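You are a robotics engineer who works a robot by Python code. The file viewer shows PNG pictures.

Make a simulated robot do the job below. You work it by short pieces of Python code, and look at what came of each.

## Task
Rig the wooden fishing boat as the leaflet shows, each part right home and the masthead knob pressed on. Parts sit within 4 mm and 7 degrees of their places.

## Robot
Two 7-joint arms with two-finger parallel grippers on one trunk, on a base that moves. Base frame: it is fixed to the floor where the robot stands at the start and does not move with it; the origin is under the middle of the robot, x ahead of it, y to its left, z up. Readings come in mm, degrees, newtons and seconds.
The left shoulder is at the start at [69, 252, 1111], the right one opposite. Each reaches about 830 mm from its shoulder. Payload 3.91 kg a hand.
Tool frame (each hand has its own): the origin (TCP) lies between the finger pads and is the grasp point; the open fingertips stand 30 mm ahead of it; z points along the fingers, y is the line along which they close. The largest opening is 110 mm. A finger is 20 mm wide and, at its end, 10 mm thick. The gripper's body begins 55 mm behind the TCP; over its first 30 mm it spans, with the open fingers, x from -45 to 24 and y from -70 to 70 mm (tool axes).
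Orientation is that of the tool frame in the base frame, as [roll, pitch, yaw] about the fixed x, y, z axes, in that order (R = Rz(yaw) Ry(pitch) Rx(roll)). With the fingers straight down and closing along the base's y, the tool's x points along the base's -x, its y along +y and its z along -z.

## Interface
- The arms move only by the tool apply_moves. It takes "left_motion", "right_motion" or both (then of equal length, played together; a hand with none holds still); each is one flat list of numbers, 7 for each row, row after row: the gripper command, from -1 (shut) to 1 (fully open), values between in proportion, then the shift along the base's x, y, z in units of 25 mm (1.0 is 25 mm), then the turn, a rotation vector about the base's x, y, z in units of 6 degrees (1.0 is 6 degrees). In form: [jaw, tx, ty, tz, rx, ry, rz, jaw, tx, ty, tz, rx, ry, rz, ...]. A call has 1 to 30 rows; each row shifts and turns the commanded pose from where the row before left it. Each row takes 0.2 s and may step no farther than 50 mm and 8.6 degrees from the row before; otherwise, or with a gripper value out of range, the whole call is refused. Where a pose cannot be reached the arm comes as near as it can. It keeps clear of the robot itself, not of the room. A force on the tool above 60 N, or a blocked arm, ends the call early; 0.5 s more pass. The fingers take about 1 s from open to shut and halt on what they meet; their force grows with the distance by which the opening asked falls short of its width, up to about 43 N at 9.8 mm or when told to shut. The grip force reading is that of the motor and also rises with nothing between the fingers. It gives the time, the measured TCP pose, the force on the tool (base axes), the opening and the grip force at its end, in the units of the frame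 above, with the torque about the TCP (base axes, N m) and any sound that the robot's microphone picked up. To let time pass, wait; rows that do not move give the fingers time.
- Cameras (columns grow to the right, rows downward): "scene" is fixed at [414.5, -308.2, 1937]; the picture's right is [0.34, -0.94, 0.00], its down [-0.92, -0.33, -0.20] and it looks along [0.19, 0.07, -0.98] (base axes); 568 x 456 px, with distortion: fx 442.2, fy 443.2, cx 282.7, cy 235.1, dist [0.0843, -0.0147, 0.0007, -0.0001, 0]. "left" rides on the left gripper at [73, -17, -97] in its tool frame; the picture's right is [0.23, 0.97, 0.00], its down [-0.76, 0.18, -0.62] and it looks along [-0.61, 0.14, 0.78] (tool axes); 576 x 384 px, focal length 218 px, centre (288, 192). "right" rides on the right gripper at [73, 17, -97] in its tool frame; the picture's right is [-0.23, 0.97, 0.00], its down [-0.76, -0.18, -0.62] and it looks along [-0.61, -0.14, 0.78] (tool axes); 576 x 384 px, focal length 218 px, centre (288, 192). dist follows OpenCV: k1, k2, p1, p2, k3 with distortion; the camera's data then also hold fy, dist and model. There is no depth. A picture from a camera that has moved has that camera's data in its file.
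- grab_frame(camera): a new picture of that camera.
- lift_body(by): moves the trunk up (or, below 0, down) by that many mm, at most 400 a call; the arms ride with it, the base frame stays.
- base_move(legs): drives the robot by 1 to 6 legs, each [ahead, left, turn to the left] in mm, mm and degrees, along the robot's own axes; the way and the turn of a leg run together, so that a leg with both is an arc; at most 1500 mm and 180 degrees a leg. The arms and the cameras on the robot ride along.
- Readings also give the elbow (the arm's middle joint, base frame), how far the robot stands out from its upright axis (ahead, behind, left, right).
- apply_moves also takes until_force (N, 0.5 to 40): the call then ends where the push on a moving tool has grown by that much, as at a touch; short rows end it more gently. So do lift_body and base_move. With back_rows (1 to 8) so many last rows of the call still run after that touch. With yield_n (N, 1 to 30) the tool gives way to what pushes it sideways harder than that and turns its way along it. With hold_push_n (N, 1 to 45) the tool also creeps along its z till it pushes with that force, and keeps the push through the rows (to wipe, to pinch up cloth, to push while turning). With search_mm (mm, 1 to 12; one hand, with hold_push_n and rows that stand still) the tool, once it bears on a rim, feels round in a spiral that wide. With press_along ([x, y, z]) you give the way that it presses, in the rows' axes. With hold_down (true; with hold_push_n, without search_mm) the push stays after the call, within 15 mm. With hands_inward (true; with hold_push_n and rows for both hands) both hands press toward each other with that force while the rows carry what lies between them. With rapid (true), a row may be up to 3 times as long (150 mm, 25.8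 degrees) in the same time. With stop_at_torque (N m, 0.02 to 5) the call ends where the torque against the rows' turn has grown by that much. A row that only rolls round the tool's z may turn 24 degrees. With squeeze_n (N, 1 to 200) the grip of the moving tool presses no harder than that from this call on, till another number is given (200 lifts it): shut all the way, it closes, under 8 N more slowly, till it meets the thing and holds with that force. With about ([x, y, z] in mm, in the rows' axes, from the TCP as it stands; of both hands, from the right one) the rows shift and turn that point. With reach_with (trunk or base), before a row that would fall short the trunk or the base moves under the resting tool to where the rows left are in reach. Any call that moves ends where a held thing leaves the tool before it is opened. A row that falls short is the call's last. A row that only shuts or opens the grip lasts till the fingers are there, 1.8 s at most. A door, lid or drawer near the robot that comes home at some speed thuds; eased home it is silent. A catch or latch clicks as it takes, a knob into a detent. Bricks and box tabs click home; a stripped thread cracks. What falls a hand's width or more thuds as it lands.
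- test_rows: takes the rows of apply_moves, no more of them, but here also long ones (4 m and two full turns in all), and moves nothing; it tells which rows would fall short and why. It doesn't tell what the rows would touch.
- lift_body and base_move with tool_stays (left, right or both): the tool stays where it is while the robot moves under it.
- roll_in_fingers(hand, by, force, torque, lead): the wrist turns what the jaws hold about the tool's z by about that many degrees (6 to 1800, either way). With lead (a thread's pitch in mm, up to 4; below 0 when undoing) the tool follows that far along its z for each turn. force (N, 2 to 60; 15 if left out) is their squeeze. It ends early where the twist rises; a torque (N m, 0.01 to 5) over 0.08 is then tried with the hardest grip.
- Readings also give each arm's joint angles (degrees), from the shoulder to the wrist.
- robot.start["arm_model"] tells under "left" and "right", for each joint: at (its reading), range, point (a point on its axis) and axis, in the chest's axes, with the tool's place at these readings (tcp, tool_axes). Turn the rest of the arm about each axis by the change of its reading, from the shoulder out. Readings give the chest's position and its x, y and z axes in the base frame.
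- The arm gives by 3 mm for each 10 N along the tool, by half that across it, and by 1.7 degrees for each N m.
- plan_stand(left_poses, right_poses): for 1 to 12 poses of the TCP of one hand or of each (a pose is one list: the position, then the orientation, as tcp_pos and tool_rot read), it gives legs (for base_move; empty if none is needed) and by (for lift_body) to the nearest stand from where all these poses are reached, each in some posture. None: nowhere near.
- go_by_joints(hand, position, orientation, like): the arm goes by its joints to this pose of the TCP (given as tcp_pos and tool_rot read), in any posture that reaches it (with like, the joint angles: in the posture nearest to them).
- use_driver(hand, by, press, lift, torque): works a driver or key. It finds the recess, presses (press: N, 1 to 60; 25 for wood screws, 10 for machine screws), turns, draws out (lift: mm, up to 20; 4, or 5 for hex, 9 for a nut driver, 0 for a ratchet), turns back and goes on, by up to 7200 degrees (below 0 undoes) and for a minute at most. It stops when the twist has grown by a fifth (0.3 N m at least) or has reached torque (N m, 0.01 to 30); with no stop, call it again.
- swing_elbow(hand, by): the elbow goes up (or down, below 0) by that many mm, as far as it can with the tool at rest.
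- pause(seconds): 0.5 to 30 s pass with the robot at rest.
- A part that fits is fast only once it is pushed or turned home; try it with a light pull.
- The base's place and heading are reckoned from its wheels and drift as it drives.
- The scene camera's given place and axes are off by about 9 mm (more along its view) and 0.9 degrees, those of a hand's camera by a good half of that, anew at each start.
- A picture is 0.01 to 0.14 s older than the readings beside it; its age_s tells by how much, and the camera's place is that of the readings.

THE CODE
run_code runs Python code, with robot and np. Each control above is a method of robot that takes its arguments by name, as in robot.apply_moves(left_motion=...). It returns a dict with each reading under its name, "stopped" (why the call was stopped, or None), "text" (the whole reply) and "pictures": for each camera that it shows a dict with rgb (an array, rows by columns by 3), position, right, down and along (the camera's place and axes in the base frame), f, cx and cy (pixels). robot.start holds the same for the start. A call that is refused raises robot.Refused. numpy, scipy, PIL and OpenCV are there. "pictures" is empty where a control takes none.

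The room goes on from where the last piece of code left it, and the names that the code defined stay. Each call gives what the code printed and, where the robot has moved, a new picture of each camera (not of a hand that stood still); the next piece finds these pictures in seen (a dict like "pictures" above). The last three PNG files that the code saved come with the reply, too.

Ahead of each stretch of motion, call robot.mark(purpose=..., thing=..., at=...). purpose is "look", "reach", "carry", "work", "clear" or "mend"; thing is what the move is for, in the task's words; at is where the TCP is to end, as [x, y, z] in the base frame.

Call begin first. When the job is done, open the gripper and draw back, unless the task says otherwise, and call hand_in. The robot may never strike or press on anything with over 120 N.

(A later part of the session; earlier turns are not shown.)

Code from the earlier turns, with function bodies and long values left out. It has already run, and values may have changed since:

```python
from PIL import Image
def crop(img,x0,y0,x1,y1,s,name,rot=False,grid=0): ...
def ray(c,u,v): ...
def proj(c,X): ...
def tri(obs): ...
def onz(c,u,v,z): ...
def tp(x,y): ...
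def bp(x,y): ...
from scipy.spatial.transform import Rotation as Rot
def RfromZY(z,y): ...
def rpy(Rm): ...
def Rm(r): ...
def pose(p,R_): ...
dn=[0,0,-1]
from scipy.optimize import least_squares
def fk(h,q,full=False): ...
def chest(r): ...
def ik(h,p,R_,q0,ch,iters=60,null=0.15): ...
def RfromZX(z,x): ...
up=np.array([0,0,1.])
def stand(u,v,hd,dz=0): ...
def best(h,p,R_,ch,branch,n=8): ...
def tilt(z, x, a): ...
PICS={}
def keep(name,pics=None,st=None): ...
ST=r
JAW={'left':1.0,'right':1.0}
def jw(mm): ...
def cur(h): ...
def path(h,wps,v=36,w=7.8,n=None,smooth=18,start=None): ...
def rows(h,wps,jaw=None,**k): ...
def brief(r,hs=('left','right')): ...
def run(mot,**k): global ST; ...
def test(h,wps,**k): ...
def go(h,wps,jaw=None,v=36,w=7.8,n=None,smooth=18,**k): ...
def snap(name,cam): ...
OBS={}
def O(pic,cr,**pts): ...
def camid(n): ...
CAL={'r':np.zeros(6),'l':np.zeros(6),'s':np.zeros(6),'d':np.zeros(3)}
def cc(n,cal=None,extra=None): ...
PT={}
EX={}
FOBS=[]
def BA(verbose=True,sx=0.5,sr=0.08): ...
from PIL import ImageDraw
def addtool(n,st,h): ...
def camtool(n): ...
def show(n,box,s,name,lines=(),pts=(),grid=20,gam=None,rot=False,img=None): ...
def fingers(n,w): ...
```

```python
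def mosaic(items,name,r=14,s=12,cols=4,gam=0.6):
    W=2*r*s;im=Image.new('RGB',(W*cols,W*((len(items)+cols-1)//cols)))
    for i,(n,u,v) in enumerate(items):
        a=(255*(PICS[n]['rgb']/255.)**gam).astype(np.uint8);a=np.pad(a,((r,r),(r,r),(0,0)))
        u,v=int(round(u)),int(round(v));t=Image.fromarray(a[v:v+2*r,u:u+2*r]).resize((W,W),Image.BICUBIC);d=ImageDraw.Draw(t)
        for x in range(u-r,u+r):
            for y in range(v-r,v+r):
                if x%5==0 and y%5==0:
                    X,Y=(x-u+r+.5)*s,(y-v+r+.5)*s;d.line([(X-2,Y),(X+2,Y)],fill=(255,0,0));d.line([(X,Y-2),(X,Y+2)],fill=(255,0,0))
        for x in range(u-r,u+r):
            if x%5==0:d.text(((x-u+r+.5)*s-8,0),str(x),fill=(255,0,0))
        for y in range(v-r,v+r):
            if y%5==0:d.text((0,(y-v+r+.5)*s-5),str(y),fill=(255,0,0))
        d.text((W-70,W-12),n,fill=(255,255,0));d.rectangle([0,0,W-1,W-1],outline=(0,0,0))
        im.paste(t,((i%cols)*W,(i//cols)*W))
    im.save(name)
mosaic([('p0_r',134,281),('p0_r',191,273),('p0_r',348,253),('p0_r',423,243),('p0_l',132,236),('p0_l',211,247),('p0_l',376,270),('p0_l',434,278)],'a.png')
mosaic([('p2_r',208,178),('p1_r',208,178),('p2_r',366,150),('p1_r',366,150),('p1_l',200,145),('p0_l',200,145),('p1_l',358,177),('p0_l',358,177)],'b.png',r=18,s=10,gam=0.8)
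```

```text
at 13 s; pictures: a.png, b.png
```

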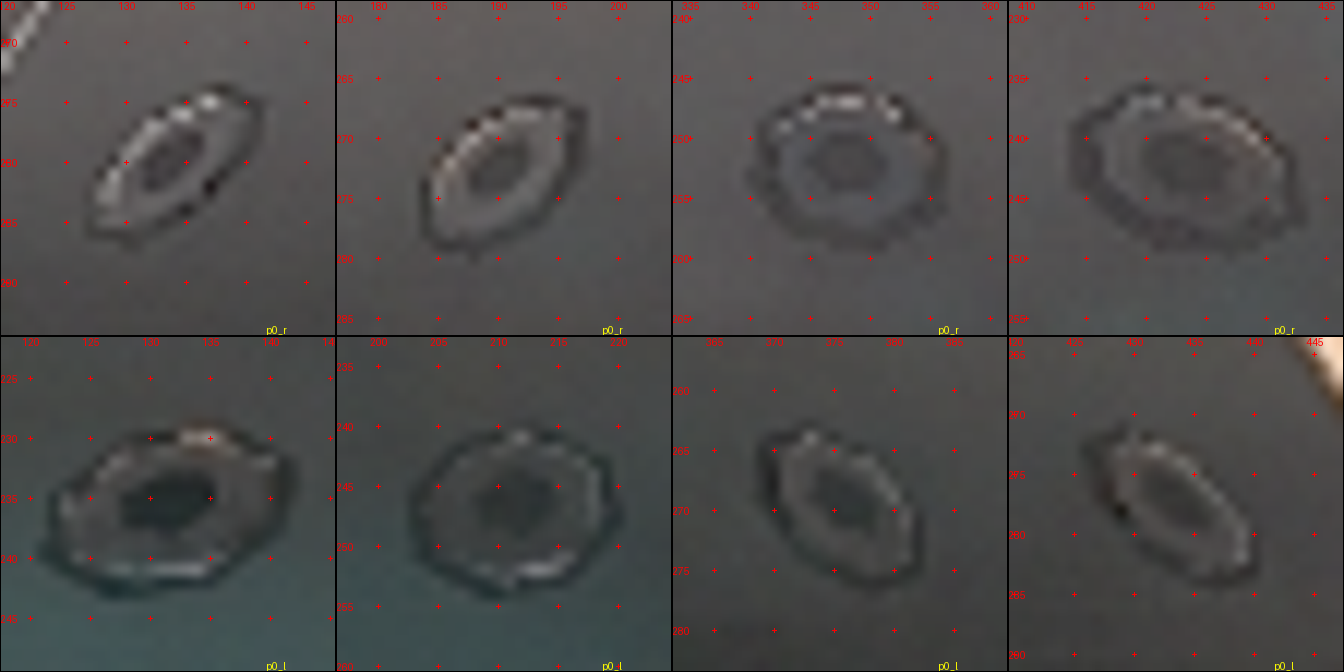

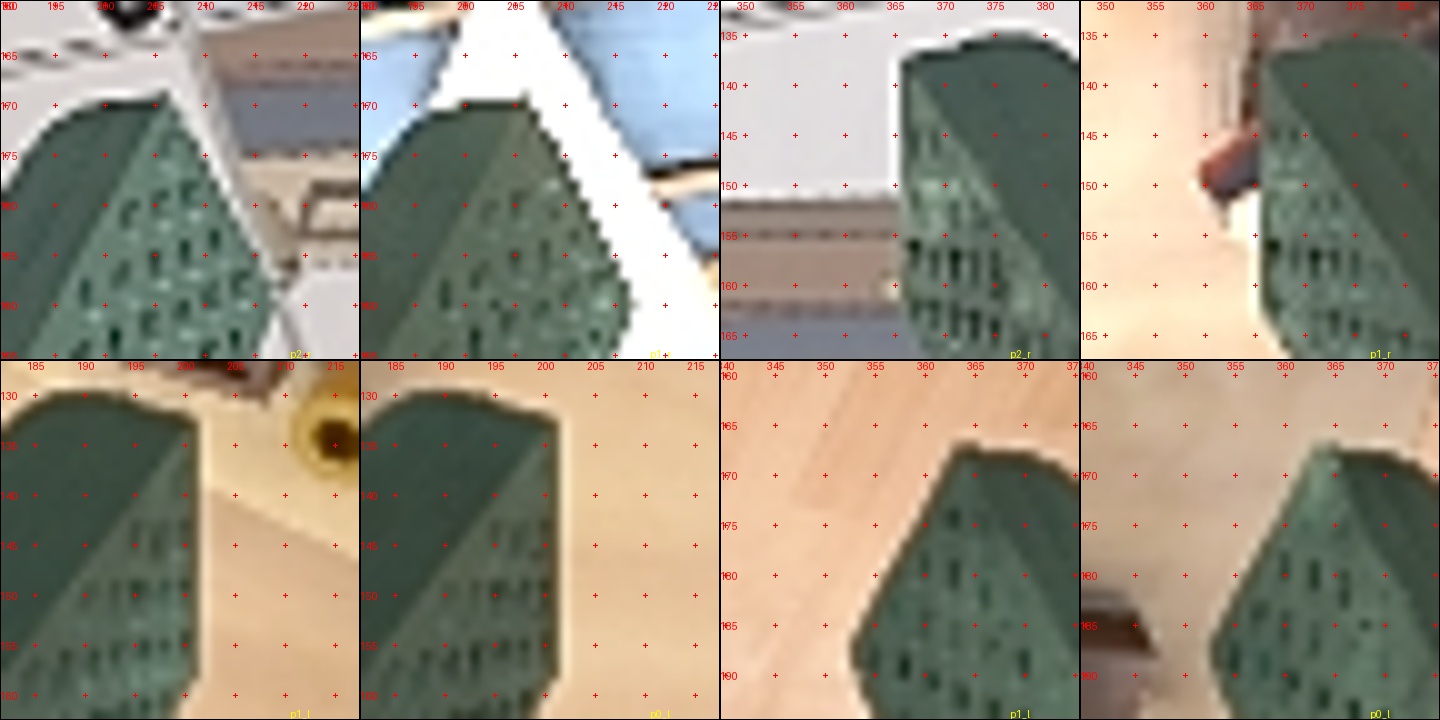

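```python
def orth(A): u_,_,vt=np.linalg.svd(A);return u_@vt
NOM={k:(np.array([72.6,s*16.9,-96.8]),orth(np.array([[-s*0.2275,0.9738,0],[-0.7617,-s*0.178,-0.623],[-0.6066,-s*0.1417,0.7822]]).T)) for k,s in(('r',1),('l',-1))}
for n,h,p,r_ in(('p1_r','right',[530.5,-151.8,1216.0],[179.9,0.1,-166.9]),('p1_l','left',[498.0,191.7,1262.0],[-180,0.1,-166.8]),('p2_r','right',[886.3,-234.9,1050.5],[179.8,42.1,-168.5])):
    addtool(n,{h+'_tcp_pos':p,h+'_tool_rot':r_},h);print(camtool(n)[0])
def toolpose(n):
    c=PICS[n]
    if 'TP' not in c:
        t,A=NOM[camid(n)];R1=orth(np.stack([c['right'],c['down'],c['along']],1))@A.T
        R_=orth(R1+c['tR']);c['TR']=R_;c['TP']=(c['position']-R_@t+c['tp'])/2
    return c['TP'],c['TR']
def mount(k,cal=None):
    x=(cal or CAL)[k];t,A=NOM[k];return t+A@x[:3],A@Rot.from_rotvec(np.radians(x[3:])).as_matrix()
def tcam(k,cal=None):
    t,A=mount(k,cal);return dict(position=t,right=A[:,0],down=A[:,1],along=A[:,2],f=218.5,cx=288.,cy=192.)
def cc(n,cal=None,extra=None):
    cal=cal or CAL;k=camid(n);x=cal[k]
    if k=='s':
        c=dict(PICS[n]);A=orth(np.stack([c['right'],c['down'],c['along']],1))
        p=c['position']+A@x[:3];A=A@Rot.from_rotvec(np.radians(x[3:])).as_matrix()
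    else:
        tp_,tR=toolpose(n);c=dict(PICS[n]);t,A=mount(k,cal);p=tp_+tR@t;A=tR@A
        if n.startswith('p0'):
            D=Rm([0,0,cal['d'][2]]);o=np.array([600,-100,0]);p=D@(p-o)+o+[cal['d'][0],cal['d'][1],0];A=D@A
        if extra is not None:
            p=p+extra[:3];A=Rot.from_rotvec(np.radians(extra[3:])).as_matrix()@A
    c.update(position=p,right=A[:,0],down=A[:,1],along=A[:,2]);return c
FC=[('r',109.9,-1,1,206.1,168.6),('r',109.9,-1,-1,216.9,189.8),('r',109.9,1,1,365.5,137.3),('r',109.9,1,-1,365.5,162.3),('r',30.2,-1,1,259.6,158.4),('r',30.2,-1,-1,267.3,180.2),('r',30.2,1,1,304.8,149.6),
('l',109.9,-1,1,201.4,132.6),('l',109.9,-1,-1,201.4,158.2),('l',109.9,1,1,363.1,166.4),('l',109.9,1,-1,352.3,187.7)]
SC={'r':[(133.8,280.0),(190.0,272.5),(348.3,252.1),(423.3,242.3)],'l':[(131.5,235.3),(211.3,246.4),(375.9,269.3),(433.7,277.4)]}
CAL['g']=np.array([10,30,0,20,-60,45,22.])
def handres(cal):
    g=cal['g'];out=[(g[:3]-[10,30,0])/[0.6,0.5,0.5]]
    for k,w,s,nx,u,v in FC: out.append((proj(tcam(k,cal),[nx*g[0],s*(w/2+g[2]),g[1]])-[u,v])/0.4)
    for k in'rl': out.append(((proj(tcam(k,cal),[[g[3],y,g[4]] for y in(-g[5],-g[6],g[6],g[5])])-np.array(SC[k]))/0.35).ravel())
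    return np.concatenate(out)
def BA(verbose=True,sx=0.4,sr=0.08):
    names=[n for n in OBS if len(OBS[n])>1]
    pics=sorted({p for n in names for p in OBS[n]});hp=[p for p in pics if camid(p)!='s']
    X0=np.array([tri([(cc(p),*uv) for p,uv in OBS[n].items()])[0] for n in names])
    idx={p:([i for i,n in enumerate(names) if p in OBS[n]],np.array([OBS[n][p] for n in names if p in OBS[n]])) for p in pics}
    m=21+6*len(hp)
    def un(x): return {'r':x[:6],'l':x[6:12],'s':x[12:18],'d':x[18:21],'g':x[m:m+7]},x[21:m].reshape(-1,6),x[m+7:].reshape(-1,3)
    sig=np.r_[[3]*3,[.4]*3,[3]*3,[.4]*3,[8,8,14],[.8]*3,[6,6,.5],([sx]*3+[sr]*3)*len(hp)]
    def res(x):
        cal,ex,X=un(x);out=[x[:m]/sig,handres(cal)]
        for p in pics:
            c=cc(p,cal,ex[hp.index(p)] if p in hp else None)
            out.append(((np.atleast_2d(proj(c,X[idx[p][0]]))-idx[p][1])/0.4).ravel())
        return np.concatenate(out)
    x0=np.r_[CAL['r'],CAL['l'],CAL['s'],CAL['d'],np.zeros(6*len(hp)),CAL['g'],X0.ravel()]
    s=least_squares(res,x0,loss='soft_l1',f_scale=1.5,x_scale='jac',max_nfev=30)
    cal,ex,X=un(s.x);CAL.update(cal);sd=np.sqrt(np.diag(np.linalg.inv(s.jac.T@s.jac)))
    for p,e in zip(hp,ex):EX[p]=e
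    for k,sl in zip('rlsdg',(slice(0,6),slice(6,12),slice(12,18),slice(18,21),slice(m,m+7))):print(k,CAL[k].round(2),'+-',sd[sl].round(2))
    print('hand res',np.abs(handres(CAL)).max().round(1),'cost',round(s.cost),'ex',{p:e.round(1).tolist() for p,e in EX.items() if np.abs(e[:3]).max()>0.7})
    for i,n in enumerate(names):
        PT[n]=X[i];e={p:np.abs(proj(cc(p,None,EX.get(p)),X[i])-uv).max().round(1) for p,uv in OBS[n].items()}
        if verbose is True or (verbose and n in verbose): print(n,X[i].round(1),sd[m+7+3*i:m+10+3*i].round(1),{k:float(v) for k,v in e.items() if v>0.7})
BA();print(handres(CAL).round(1))
```

```text
[ 71.95425377  18.49348414 -97.19360272]
[ 73.06446239 -14.87063769 -95.22766652]
[ 72.14580454  18.34771302 -97.740904  ]
r [ 1.17 -2.16 -8.14  0.03  0.42 -0.54] +- [0.24 0.42 0.8  0.1  0.08 0.06]
l [ 1.58  0.11 -5.74  0.17  0.44 -0.07] +- [0.2  0.42 0.8  0.11 0.08 0.06]
s [-12.17   2.73   9.19  -0.11   0.68  -0.39] +- [4.84 5.35 1.7  0.28 0.23 0.08]
d [1.64 2.32 0.05] +- [0.92 0.88 0.13]
g [  9.52  30.12   0.46  22.97 -62.82  45.87  25.2 ] +- [0.11 0.5  0.22 0.48 0.73 0.39 0.22]
hand res 1.4 cost 56 ex {}
jhead [ 885.6 -452.4  827. ] [0.9 0.6 1.3] {}
jtack [ 852.7 -317.7  828. ] [0.7 0.6 1.3] {}
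rA0 [ 820.9 -462.5  831. ] [0.6 0.6 1.2] {}
rB0 [ 759.  -475.9  831.6] [0.6 0.6 1.4] {}
rA1 [ 784.7 -296.3  829.6] [0.6 0.6 1.3] {}
cabF [ 685.2 -448.5  846.1] [0.5 0.6 1.2] {}
cabN [ 642.1 -453.7  846.3] [0.6 0.6 1.2] {'p1_r': 0.9}
sptip [ 694.4 -425.5  829.5] [0.5 0.6 1.2] {}
spheel [ 669.  -311.9  829.5] [0.6 0.7 1.1] {}
hatF [ 620.7 -487.3  839.3] [0.6 0.6 1.4] {}
hatN [ 584.9 -489.7  837.5] [0.7 0.6 1.3] {'p1_r': 1.5}
tiltip [ 604.3 -311.4  827. ] [0.6 0.7 1.1] {}
knob [ 622.8 -360.   834.3] [0.6 0.7 1.2] {}
mfoot [ 619.4 -174.1  838.1] [0.6 0.6 1. ] {}
rB1 [ 723.8 -309.9  828.2] [0.5 0.6 1.3] {}
rC [ 699.1 -254.3  829.1] [0.6 0.6 1.2] {}
peak [ 675.3 -189.4  834.1] [0.6 0.6 1.1] {}
boom [ 812.4 -126.   836.8] [0.8 0.7 1.3] {}
jclew [ 708.3 -352.8  845.8] [1.1 1.  1.9] {}
tilhole [ 549.9 -298.9  832.3] [0.8 0.8 1.7] {}
mtop [ 666.7 -394.3  836.7] [1.  1.  1.7] {}
sock [651.5 113.1 953.5] [1.  0.7 1.5] {}
sternS [595.7 271.6 918.9] [1.1 1.2 1.8] {}
sternP [662.8 281.1 917.5] [1.3 1.4 2.2] {}
rslot [625.9 292.9 920.3] [1.2 1.4 2. ] {}
cSF [619.1 174.7 921.4] [1.  0.9 1.7] {}
cSA [609.2 233.1 924.9] [1.  1.  1.7] {}
cPA [657.4 240.5 923.9] [1.2 1.1 1.8] {}
cPF [666.3 181.7 922.3] [1.2 0.9 1.8] {}
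stSA [580.7 263.8 838.2] [1.2 1.5 2.4] {}
stSF [615.3  27.2 833.2] [1.1 0.8 2.3] {}
bow [667.1   3.5 916.9] [1.1 0.7 1.8] {}
jslot [656.9  76.  937.5] [1.2 0.8 2.3] {}
hoop1 [664.3  19.3 930.2] [1.2 0.8 1.8] {}
hoop2 [661.4  47.5 928.9] [1.2 0.7 1.9] {}
[-0.8  0.2  0.9  0.2  0.8  0.8 -0.7  0.4  0.2  0.4  0.3  0.7 -0.3  0.4
  0.4 -0.5 -0.4  0.3 -1.   0.6 -0.2  1.4  1.1  0.7  0.1 -0.6 -0.   0.
  0.4 -0.2 -0.2 -0.1 -0.1 -0.2  0.  -0.1  0.   0.   0.  -0.7 -0.2]
at 13 s; pictures: none, as the robot has not moved
```

```python
CMD={}
def meas(h): return np.array(ST[h+'_tcp_pos']),Rm(ST[h+'_tool_rot'])
CMD['right']=(np.array([690.3,-410.1,914.7]),toolpose('p4')[1]);CMD['left']=meas('left')
def cur(h): return CMD[h]
def upd(r,mot=None):
    global ST;ST=r
    for h in('left','right'):
        if mot is not None and h not in mot: continue
        pm,Rm_=meas(h)
        if mot is None: CMD[h]=(pm,Rm_);continue
        p,R_=CMD[h];a=np.array(mot[h]).reshape(-1,7);p=p+25*a[:,1:4].sum(0)
        for x in a: R_=Rot.from_rotvec(np.radians(6*x[4:])).as_matrix()@R_
        dv=Rot.from_matrix(Rm_@R_.T).as_rotvec()
        if r['stopped'] or np.linalg.norm(p-pm)>3.5 or np.linalg.norm(dv)>0.03: p,R_=pm,Rm_
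        elif np.linalg.norm(r[h+'_ft_force'])<2.5: p=p+0.25*(pm-p);R_=Rot.from_rotvec(0.3*dv).as_matrix()@R_
        CMD[h]=(p,R_);JAW[h]=mot[h][-7]
def run(mot,**k):
    r=robot.apply_moves(**{h+'_motion':m for h,m in mot.items()},**k);upd(r,mot);brief(r,tuple(mot));return r
def snap(name,cam):
    c=dict(robot.grab_frame(camera=cam)['pictures'][cam])
    if cam!='scene':
        p,R_=meas(cam);pc,Rc=CMD[cam]
        if np.linalg.norm(ST[cam+'_ft_force'])<2.5 and np.linalg.norm(p-pc)<3: p=(p+2*pc)/3
        c['tp'],c['tR']=p,R_;c['hand']=cam
    PICS[name]=c;return c
def step(h,d,n,jaw=None,rot=(0,0,0),**k):
    return run({h:([JAW[h] if jaw is None else jaw]+(np.array(d,float)/25/n).tolist()+(np.array(rot,float)/6/n).tolist())*n},**k)
def grip(h,jaw,n=1,**k): return step(h,[0,0,0],n,jaw,**k)
ax=PT['sptip']-PT['spheel'];ax[2]=0;Lsp=np.linalg.norm(ax);ax/=Lsp;print(Lsp,ax)
g=PT['spheel']+98*ax;g[2]=826.8
Rsp=tilt(dn,ax,15);pg=g-30*Rsp[:,2];print(pg)
wp=[(pg+[0,0,9],Rsp)];test('right',wp)
robot.mark(purpose="reach",thing="bowsprit",at=pg.tolist())
go('right',wp,jaw=jw(20),v=18,w=5)
snap('p5','right');show('p5',(200,90,400,260),6,'a.png',fingers('p5',20)+[[PT['spheel'],PT['sptip']]],[PT['mtop'],PT['knob']])
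```

```text
116.37091267130916 [ 0.21847501 -0.97584254  0.        ]
[ 692.10361791 -415.11126009  855.77777479]
4 rows: every row is in reach
t 14.4 stopped None
right [693.7, -414.2, 865.4] [179.9, 14.8, -77.5] F [0.3, 0.3, -0.3] T [-0.03, -0.02, -0.03] w 20.1 0.0 q [84.5, 78.1, -85.9, 71.6, 107.4, -71.3, -101.7]
>> right joints allow a turn about the tool's z of: [270.0, -70.0]
at 14 s; pictures: scene, right, a.png
```

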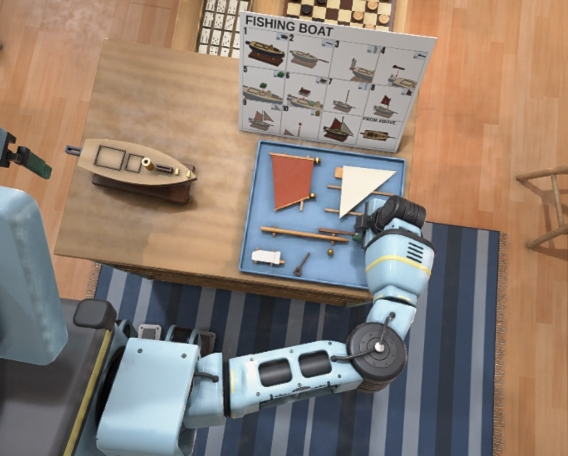

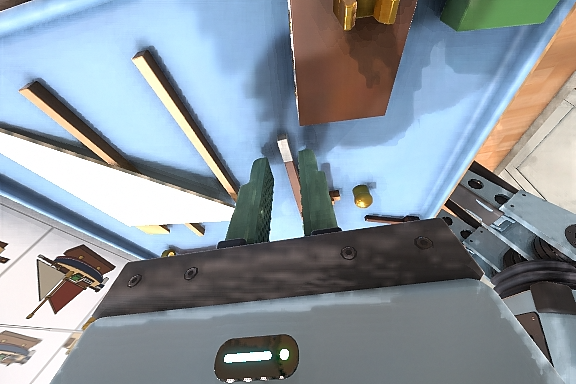

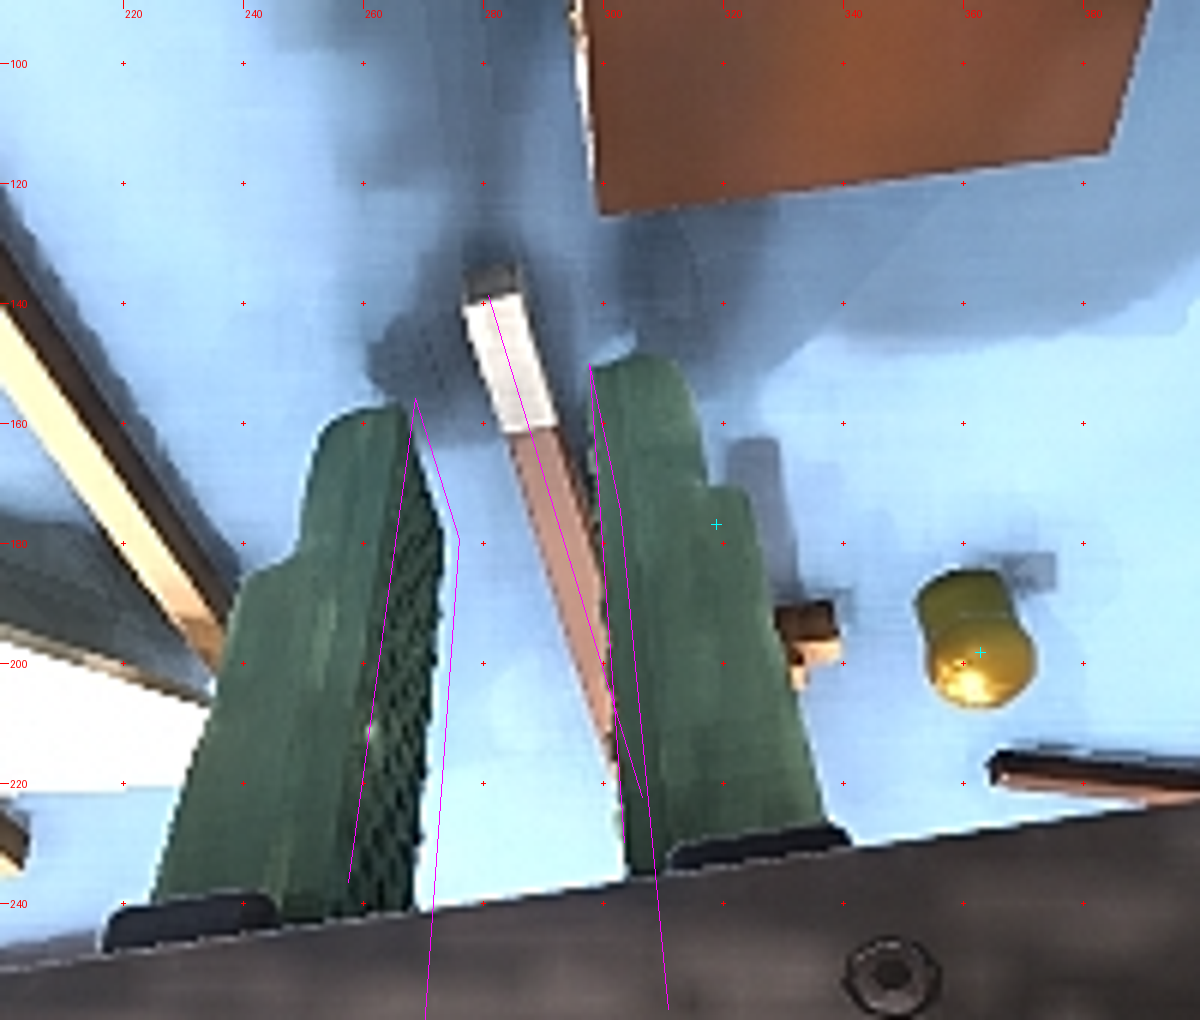

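```python
r=step('right',[-0.5,0,-12],8,until_force=2.5)
p,R_=meas('right');print('lowest corner z',(p+R_@[10,0,30])[2])
```

```text
t 16.4 stopped stopped in row 8 (right hand): the force on the tool changed by as much as was asked; the commanded pose now lies on the row's line, as far along as the tool got
right [692.7, -414.7, 856.7] [179.9, 14.9, -77.5] F [0.1, -0.2, -0.3] T [0.01, -0.01, 0.0] w 20.1 0.0 q [86.8, 77.5, -90.6, 70.6, 109.0, -69.5, -102.8]
>> right joints allow a turn about the tool's z of: [270.0, -70.0]
>> stopped in row 8 (right hand): the force on the tool changed by as much as was asked; the commanded pose now lies on the row's line, as far along as the tool got
lowest corner z 825.1374338450502
at 16 s; pictures: scene, right
```

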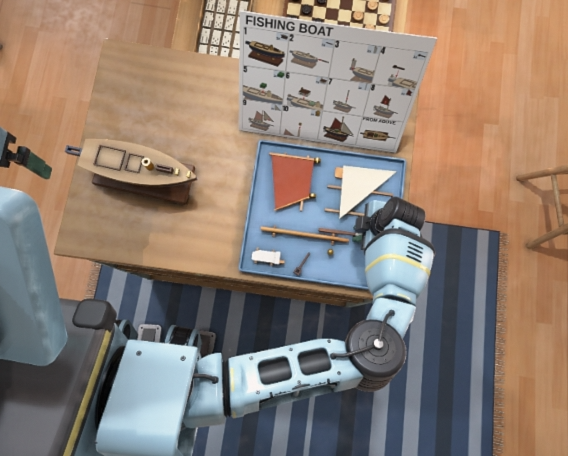

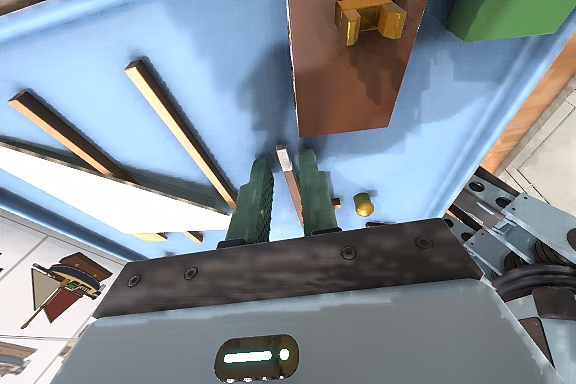

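```python
grip('right',-1,squeeze_n=25)
snap('p6','right')
tp6,tR6=toolpose('p6')
heel=PT['spheel']+[0,0,-2.3];tip=PT['sptip']+[0,0,-2.3]
sp_heel=tR6.T@(heel-tp6);sp_tip=tR6.T@(tip-tp6);print(sp_heel,sp_tip);sp_heel[1]=sp_tip[1]=0
bx=PT['hoop1']-PT['rslot'];bx[2]=0;bx/=np.linalg.norm(bx);by=np.cross(up,bx);print(bx,by)
RspP=tilt(dn,bx,15)
hh=PT['hoop1']+32*bx;hh[2]=930
pH=hh-RspP@sp_heel;print(pH)
p,R_=cur('right')
wpR=[(p+[0,0,70],None),(p+[-5,90,140],None),(pH+[0,-25,25],RspP),(pH,RspP)]
test('right',wpR)
def lookpose(h,cam,target,off,side=-1):
    d=np.array(target,float)-cam;d/=np.linalg.norm(d)
    xv=side*up-d*(d@(side*up));xv/=np.linalg.norm(xv)
    a=np.radians(off);z=np.cos(a)*d+np.sin(a)*xv
    R_=RfromZX(z,xv);return np.array(cam,float)-R_@mount(h[0])[0],R_
pL,RL=lookpose('left',np.array([470,135,1015.]),[665,10,922],22);print(pL,rpy(RL))
print([ (pL+RL@[0,s*60,30]).round() for s in(1,-1)])
test('left',[(pL,RL)])
show('p6',(200,90,400,260),5,'a.png',[[tp6+tR6@sp_heel,tp6+tR6@sp_tip]])
```

```text
t 17.5 stopped None
right [692.2, -414.8, 856.7] [179.9, 14.9, -77.5] F [-0.3, -1.0, 0.1] T [0.0, 0.02, -0.03] w 5.1 42.8 q [86.7, 77.6, -90.5, 70.8, 109.0, -69.4, -102.8]
>> right joints allow a turn about the tool's z of: [270.0, -70.0]
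[-94.58129793   0.83005407  55.64757745] [17.85913798  0.70651197 25.65885247]
[ 0.139017   -0.99028999  0.        ] [ 0.99028999  0.139017   -0.        ]
[ 683.46393951 -117.14314308  959.27199101]
13 rows: every row is in reach
[584.78512835  80.61037542 999.7920011 ] [180.0, 46.12, 147.34]
[array([635., 119., 979.]), array([571.,  18., 979.])]
10 rows: every row is in reach
at 18 s; pictures: scene, right, a.png
```

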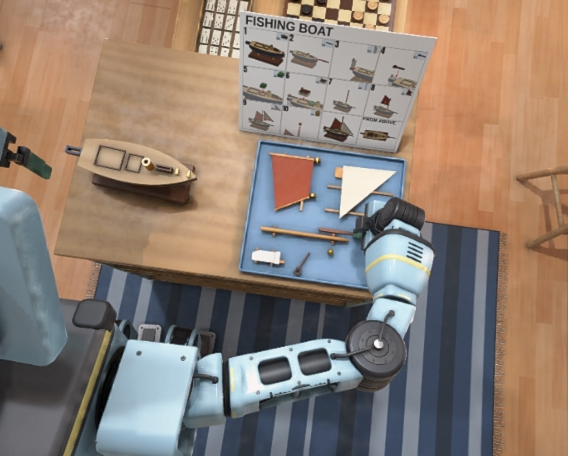

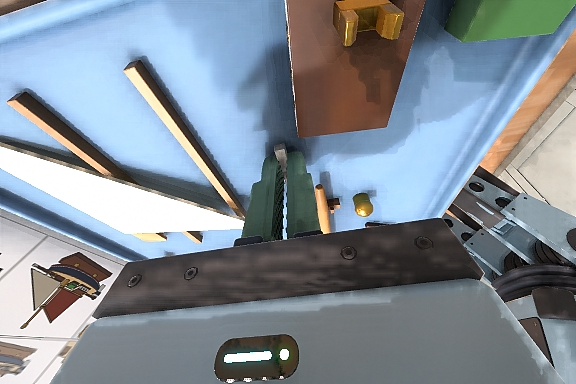

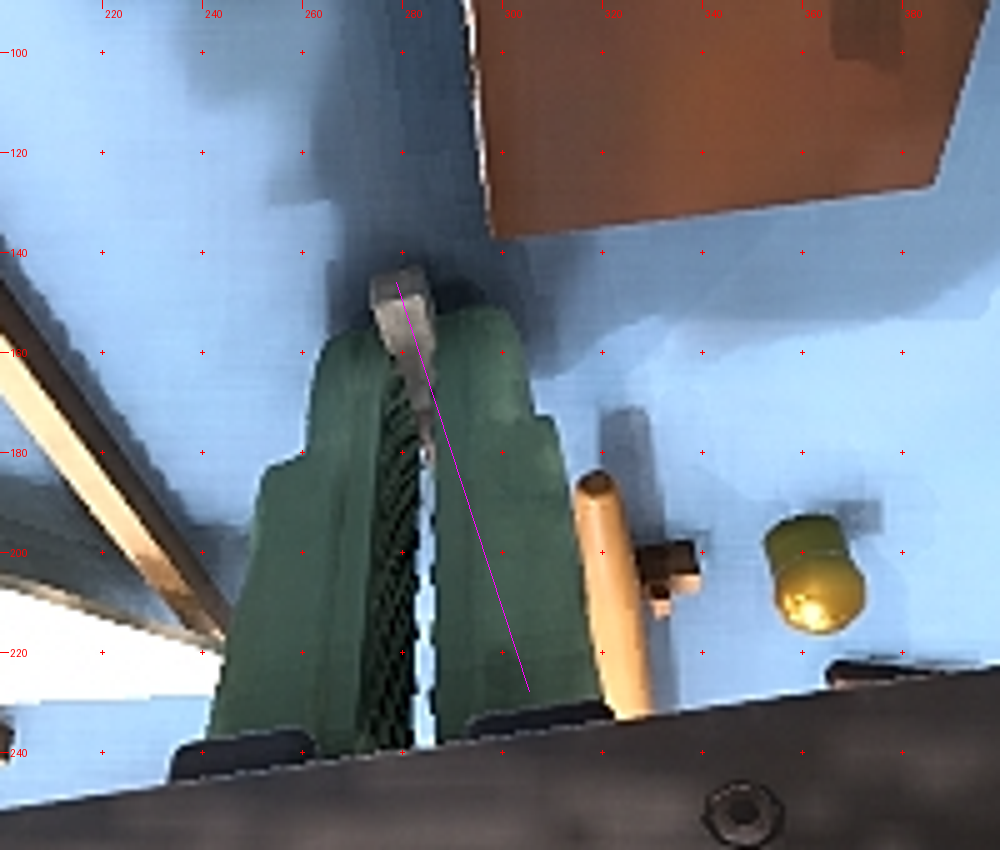

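```python
def go2(wl,wr,jl=None,jr=None,v=36,w=7.8,n=None,**k):
    N=n or max(len(rows('left',wl,v=v,w=w)),len(rows('right',wr,v=v,w=w)))//7
    return run({'left':rows('left',wl,jl,v=v,w=w,n=N),'right':rows('right',wr,jr,v=v,w=w,n=N)},**k)
def test2(wl,wr,jl=None,jr=None,v=36,w=7.8,n=None):
    N=n or max(len(rows('left',wl,v=v,w=w)),len(rows('right',wr,v=v,w=w)))//7
    print(N,robot.test_rows(left_motion=rows('left',wl,jl,v=v,w=w,n=N),right_motion=rows('right',wr,jr,v=v,w=w,n=N))['text'])
p,R_=cur('right')
wpR=[(p+[0,0,70],None),(p+[5,90,140],None),([712,-125,1000],RspP)]
test2([(pL,RL)],wpR)
robot.mark(purpose="carry",thing="bowsprit",at=[672,-47,951])
go2([(pL,RL)],wpR)
snap('p7r','right');snap('p7l','left')
bp_=[PT[k] for k in('sock','hoop1','hoop2','jslot','bow','cSF','cPF','cSA','cPA','rslot')]
show('p7r',(260,110,420,250),8,'a.png',pts=bp_)
show('p7l',(180,30,460,210),5,'b.png',pts=bp_)
```

```text
13 every row is in reach
t 20.5 stopped None
left [583.9, 79.8, 999.2] [179.5, 46.0, 146.9] F [-0.6, -0.3, -0.7] T [0.03, -0.04, 0.03] w 109.9 0.1 q [104.9, 16.9, -98.6, 119.8, 37.9, -63.0, 70.9]
right [710.3, -124.0, 1001.3] [179.8, 15.1, -81.8] F [1.2, 0.1, -0.5] T [-0.03, 0.0, 0.01] w 5.5 26.9 q [102.4, 60.1, -83.1, 98.7, 97.7, -81.0, -47.4]
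>> left joints allow a turn about the tool's z of: [170.0, -170.0]
>> right joints allow a turn about the tool's z of: [220.0, -120.0]
at 21 s; pictures: scene, right, left, a.png, b.png
```

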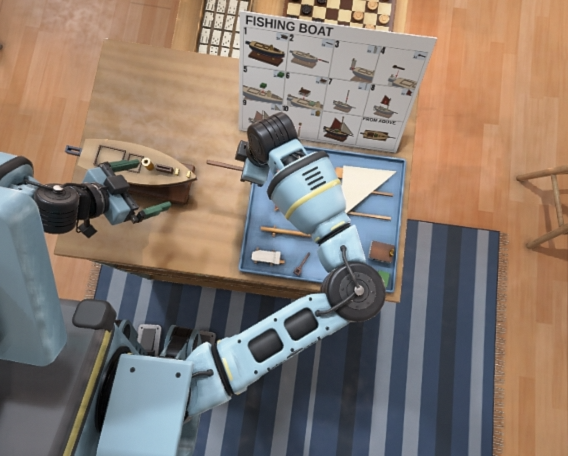

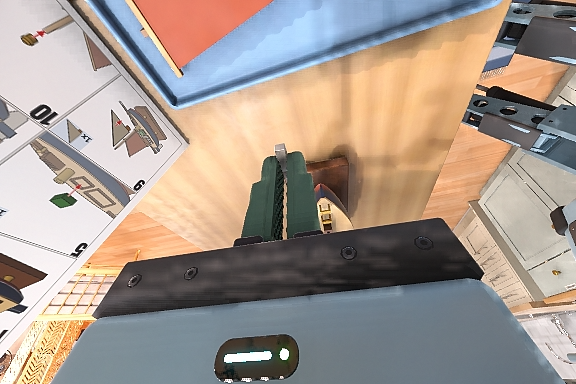

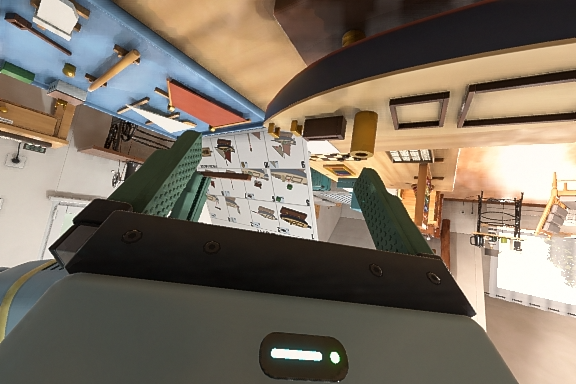

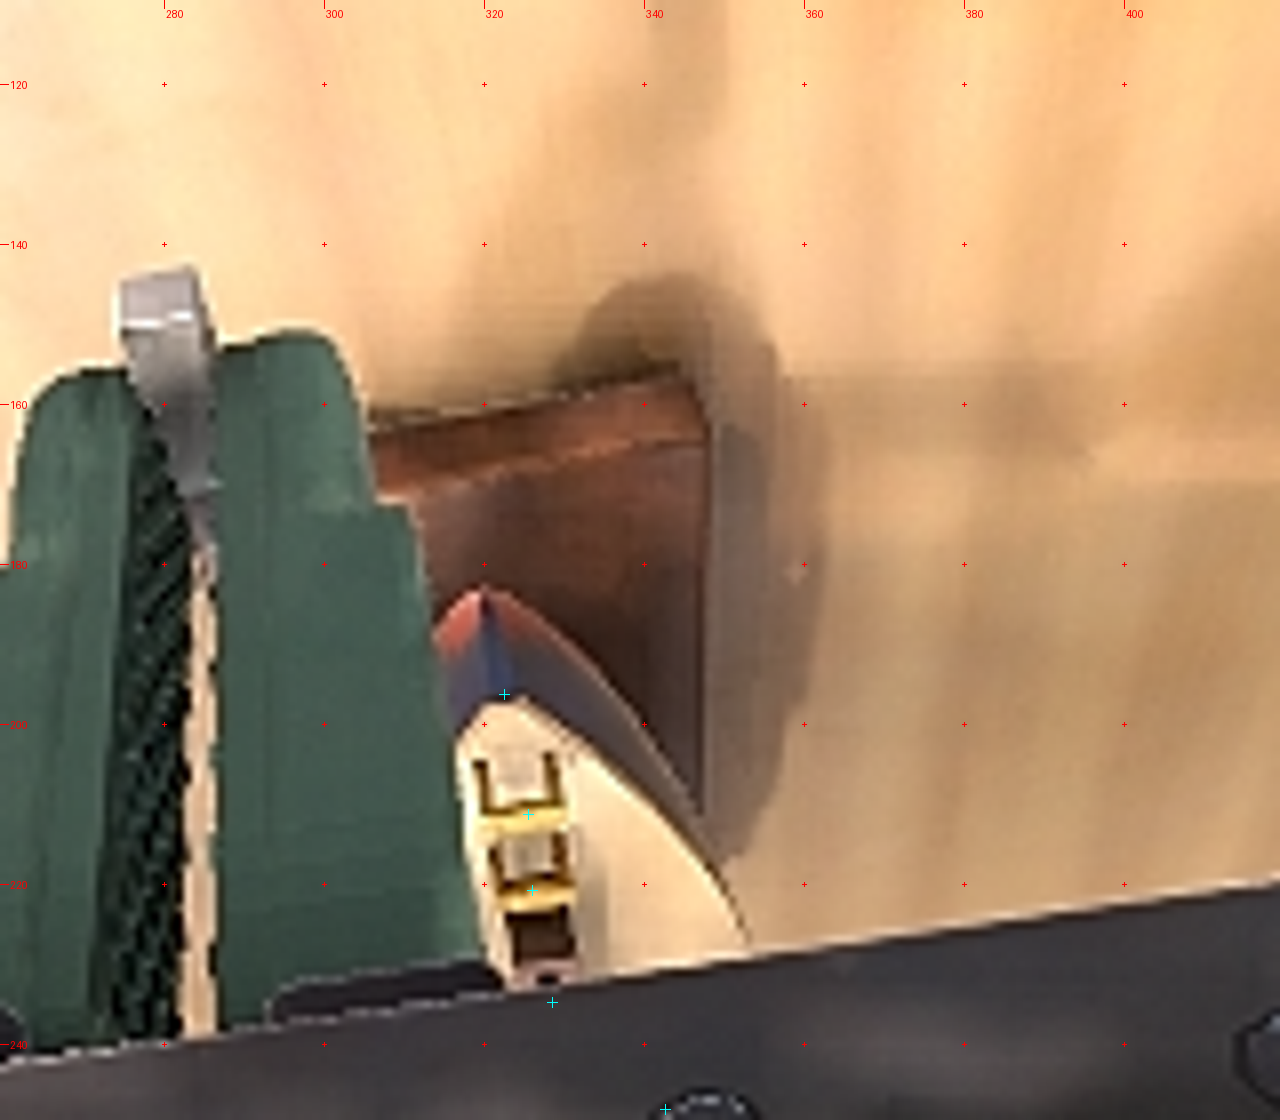

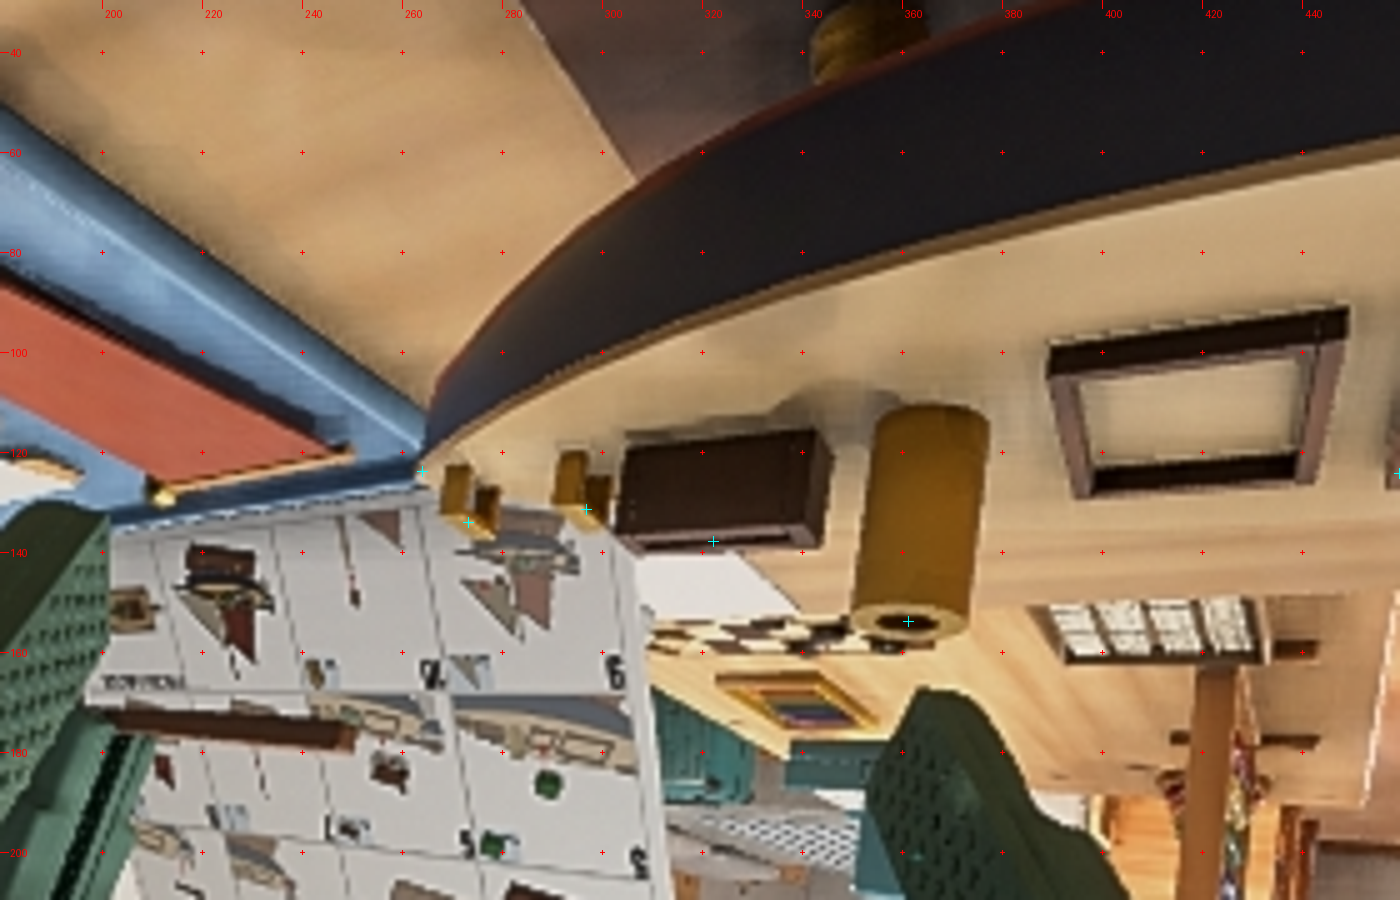

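```python
show('p7r',(305,185,350,240),20,'a.png',grid=5)
show('p7l',(255,105,385,165),11,'b.png',grid=5,gam=0.6)
show('p7l',(380,70,576,140),7.5,'c.png',grid=10,gam=0.6)
```

```text
at 21 s; pictures: a.png, b.png, c.png
```

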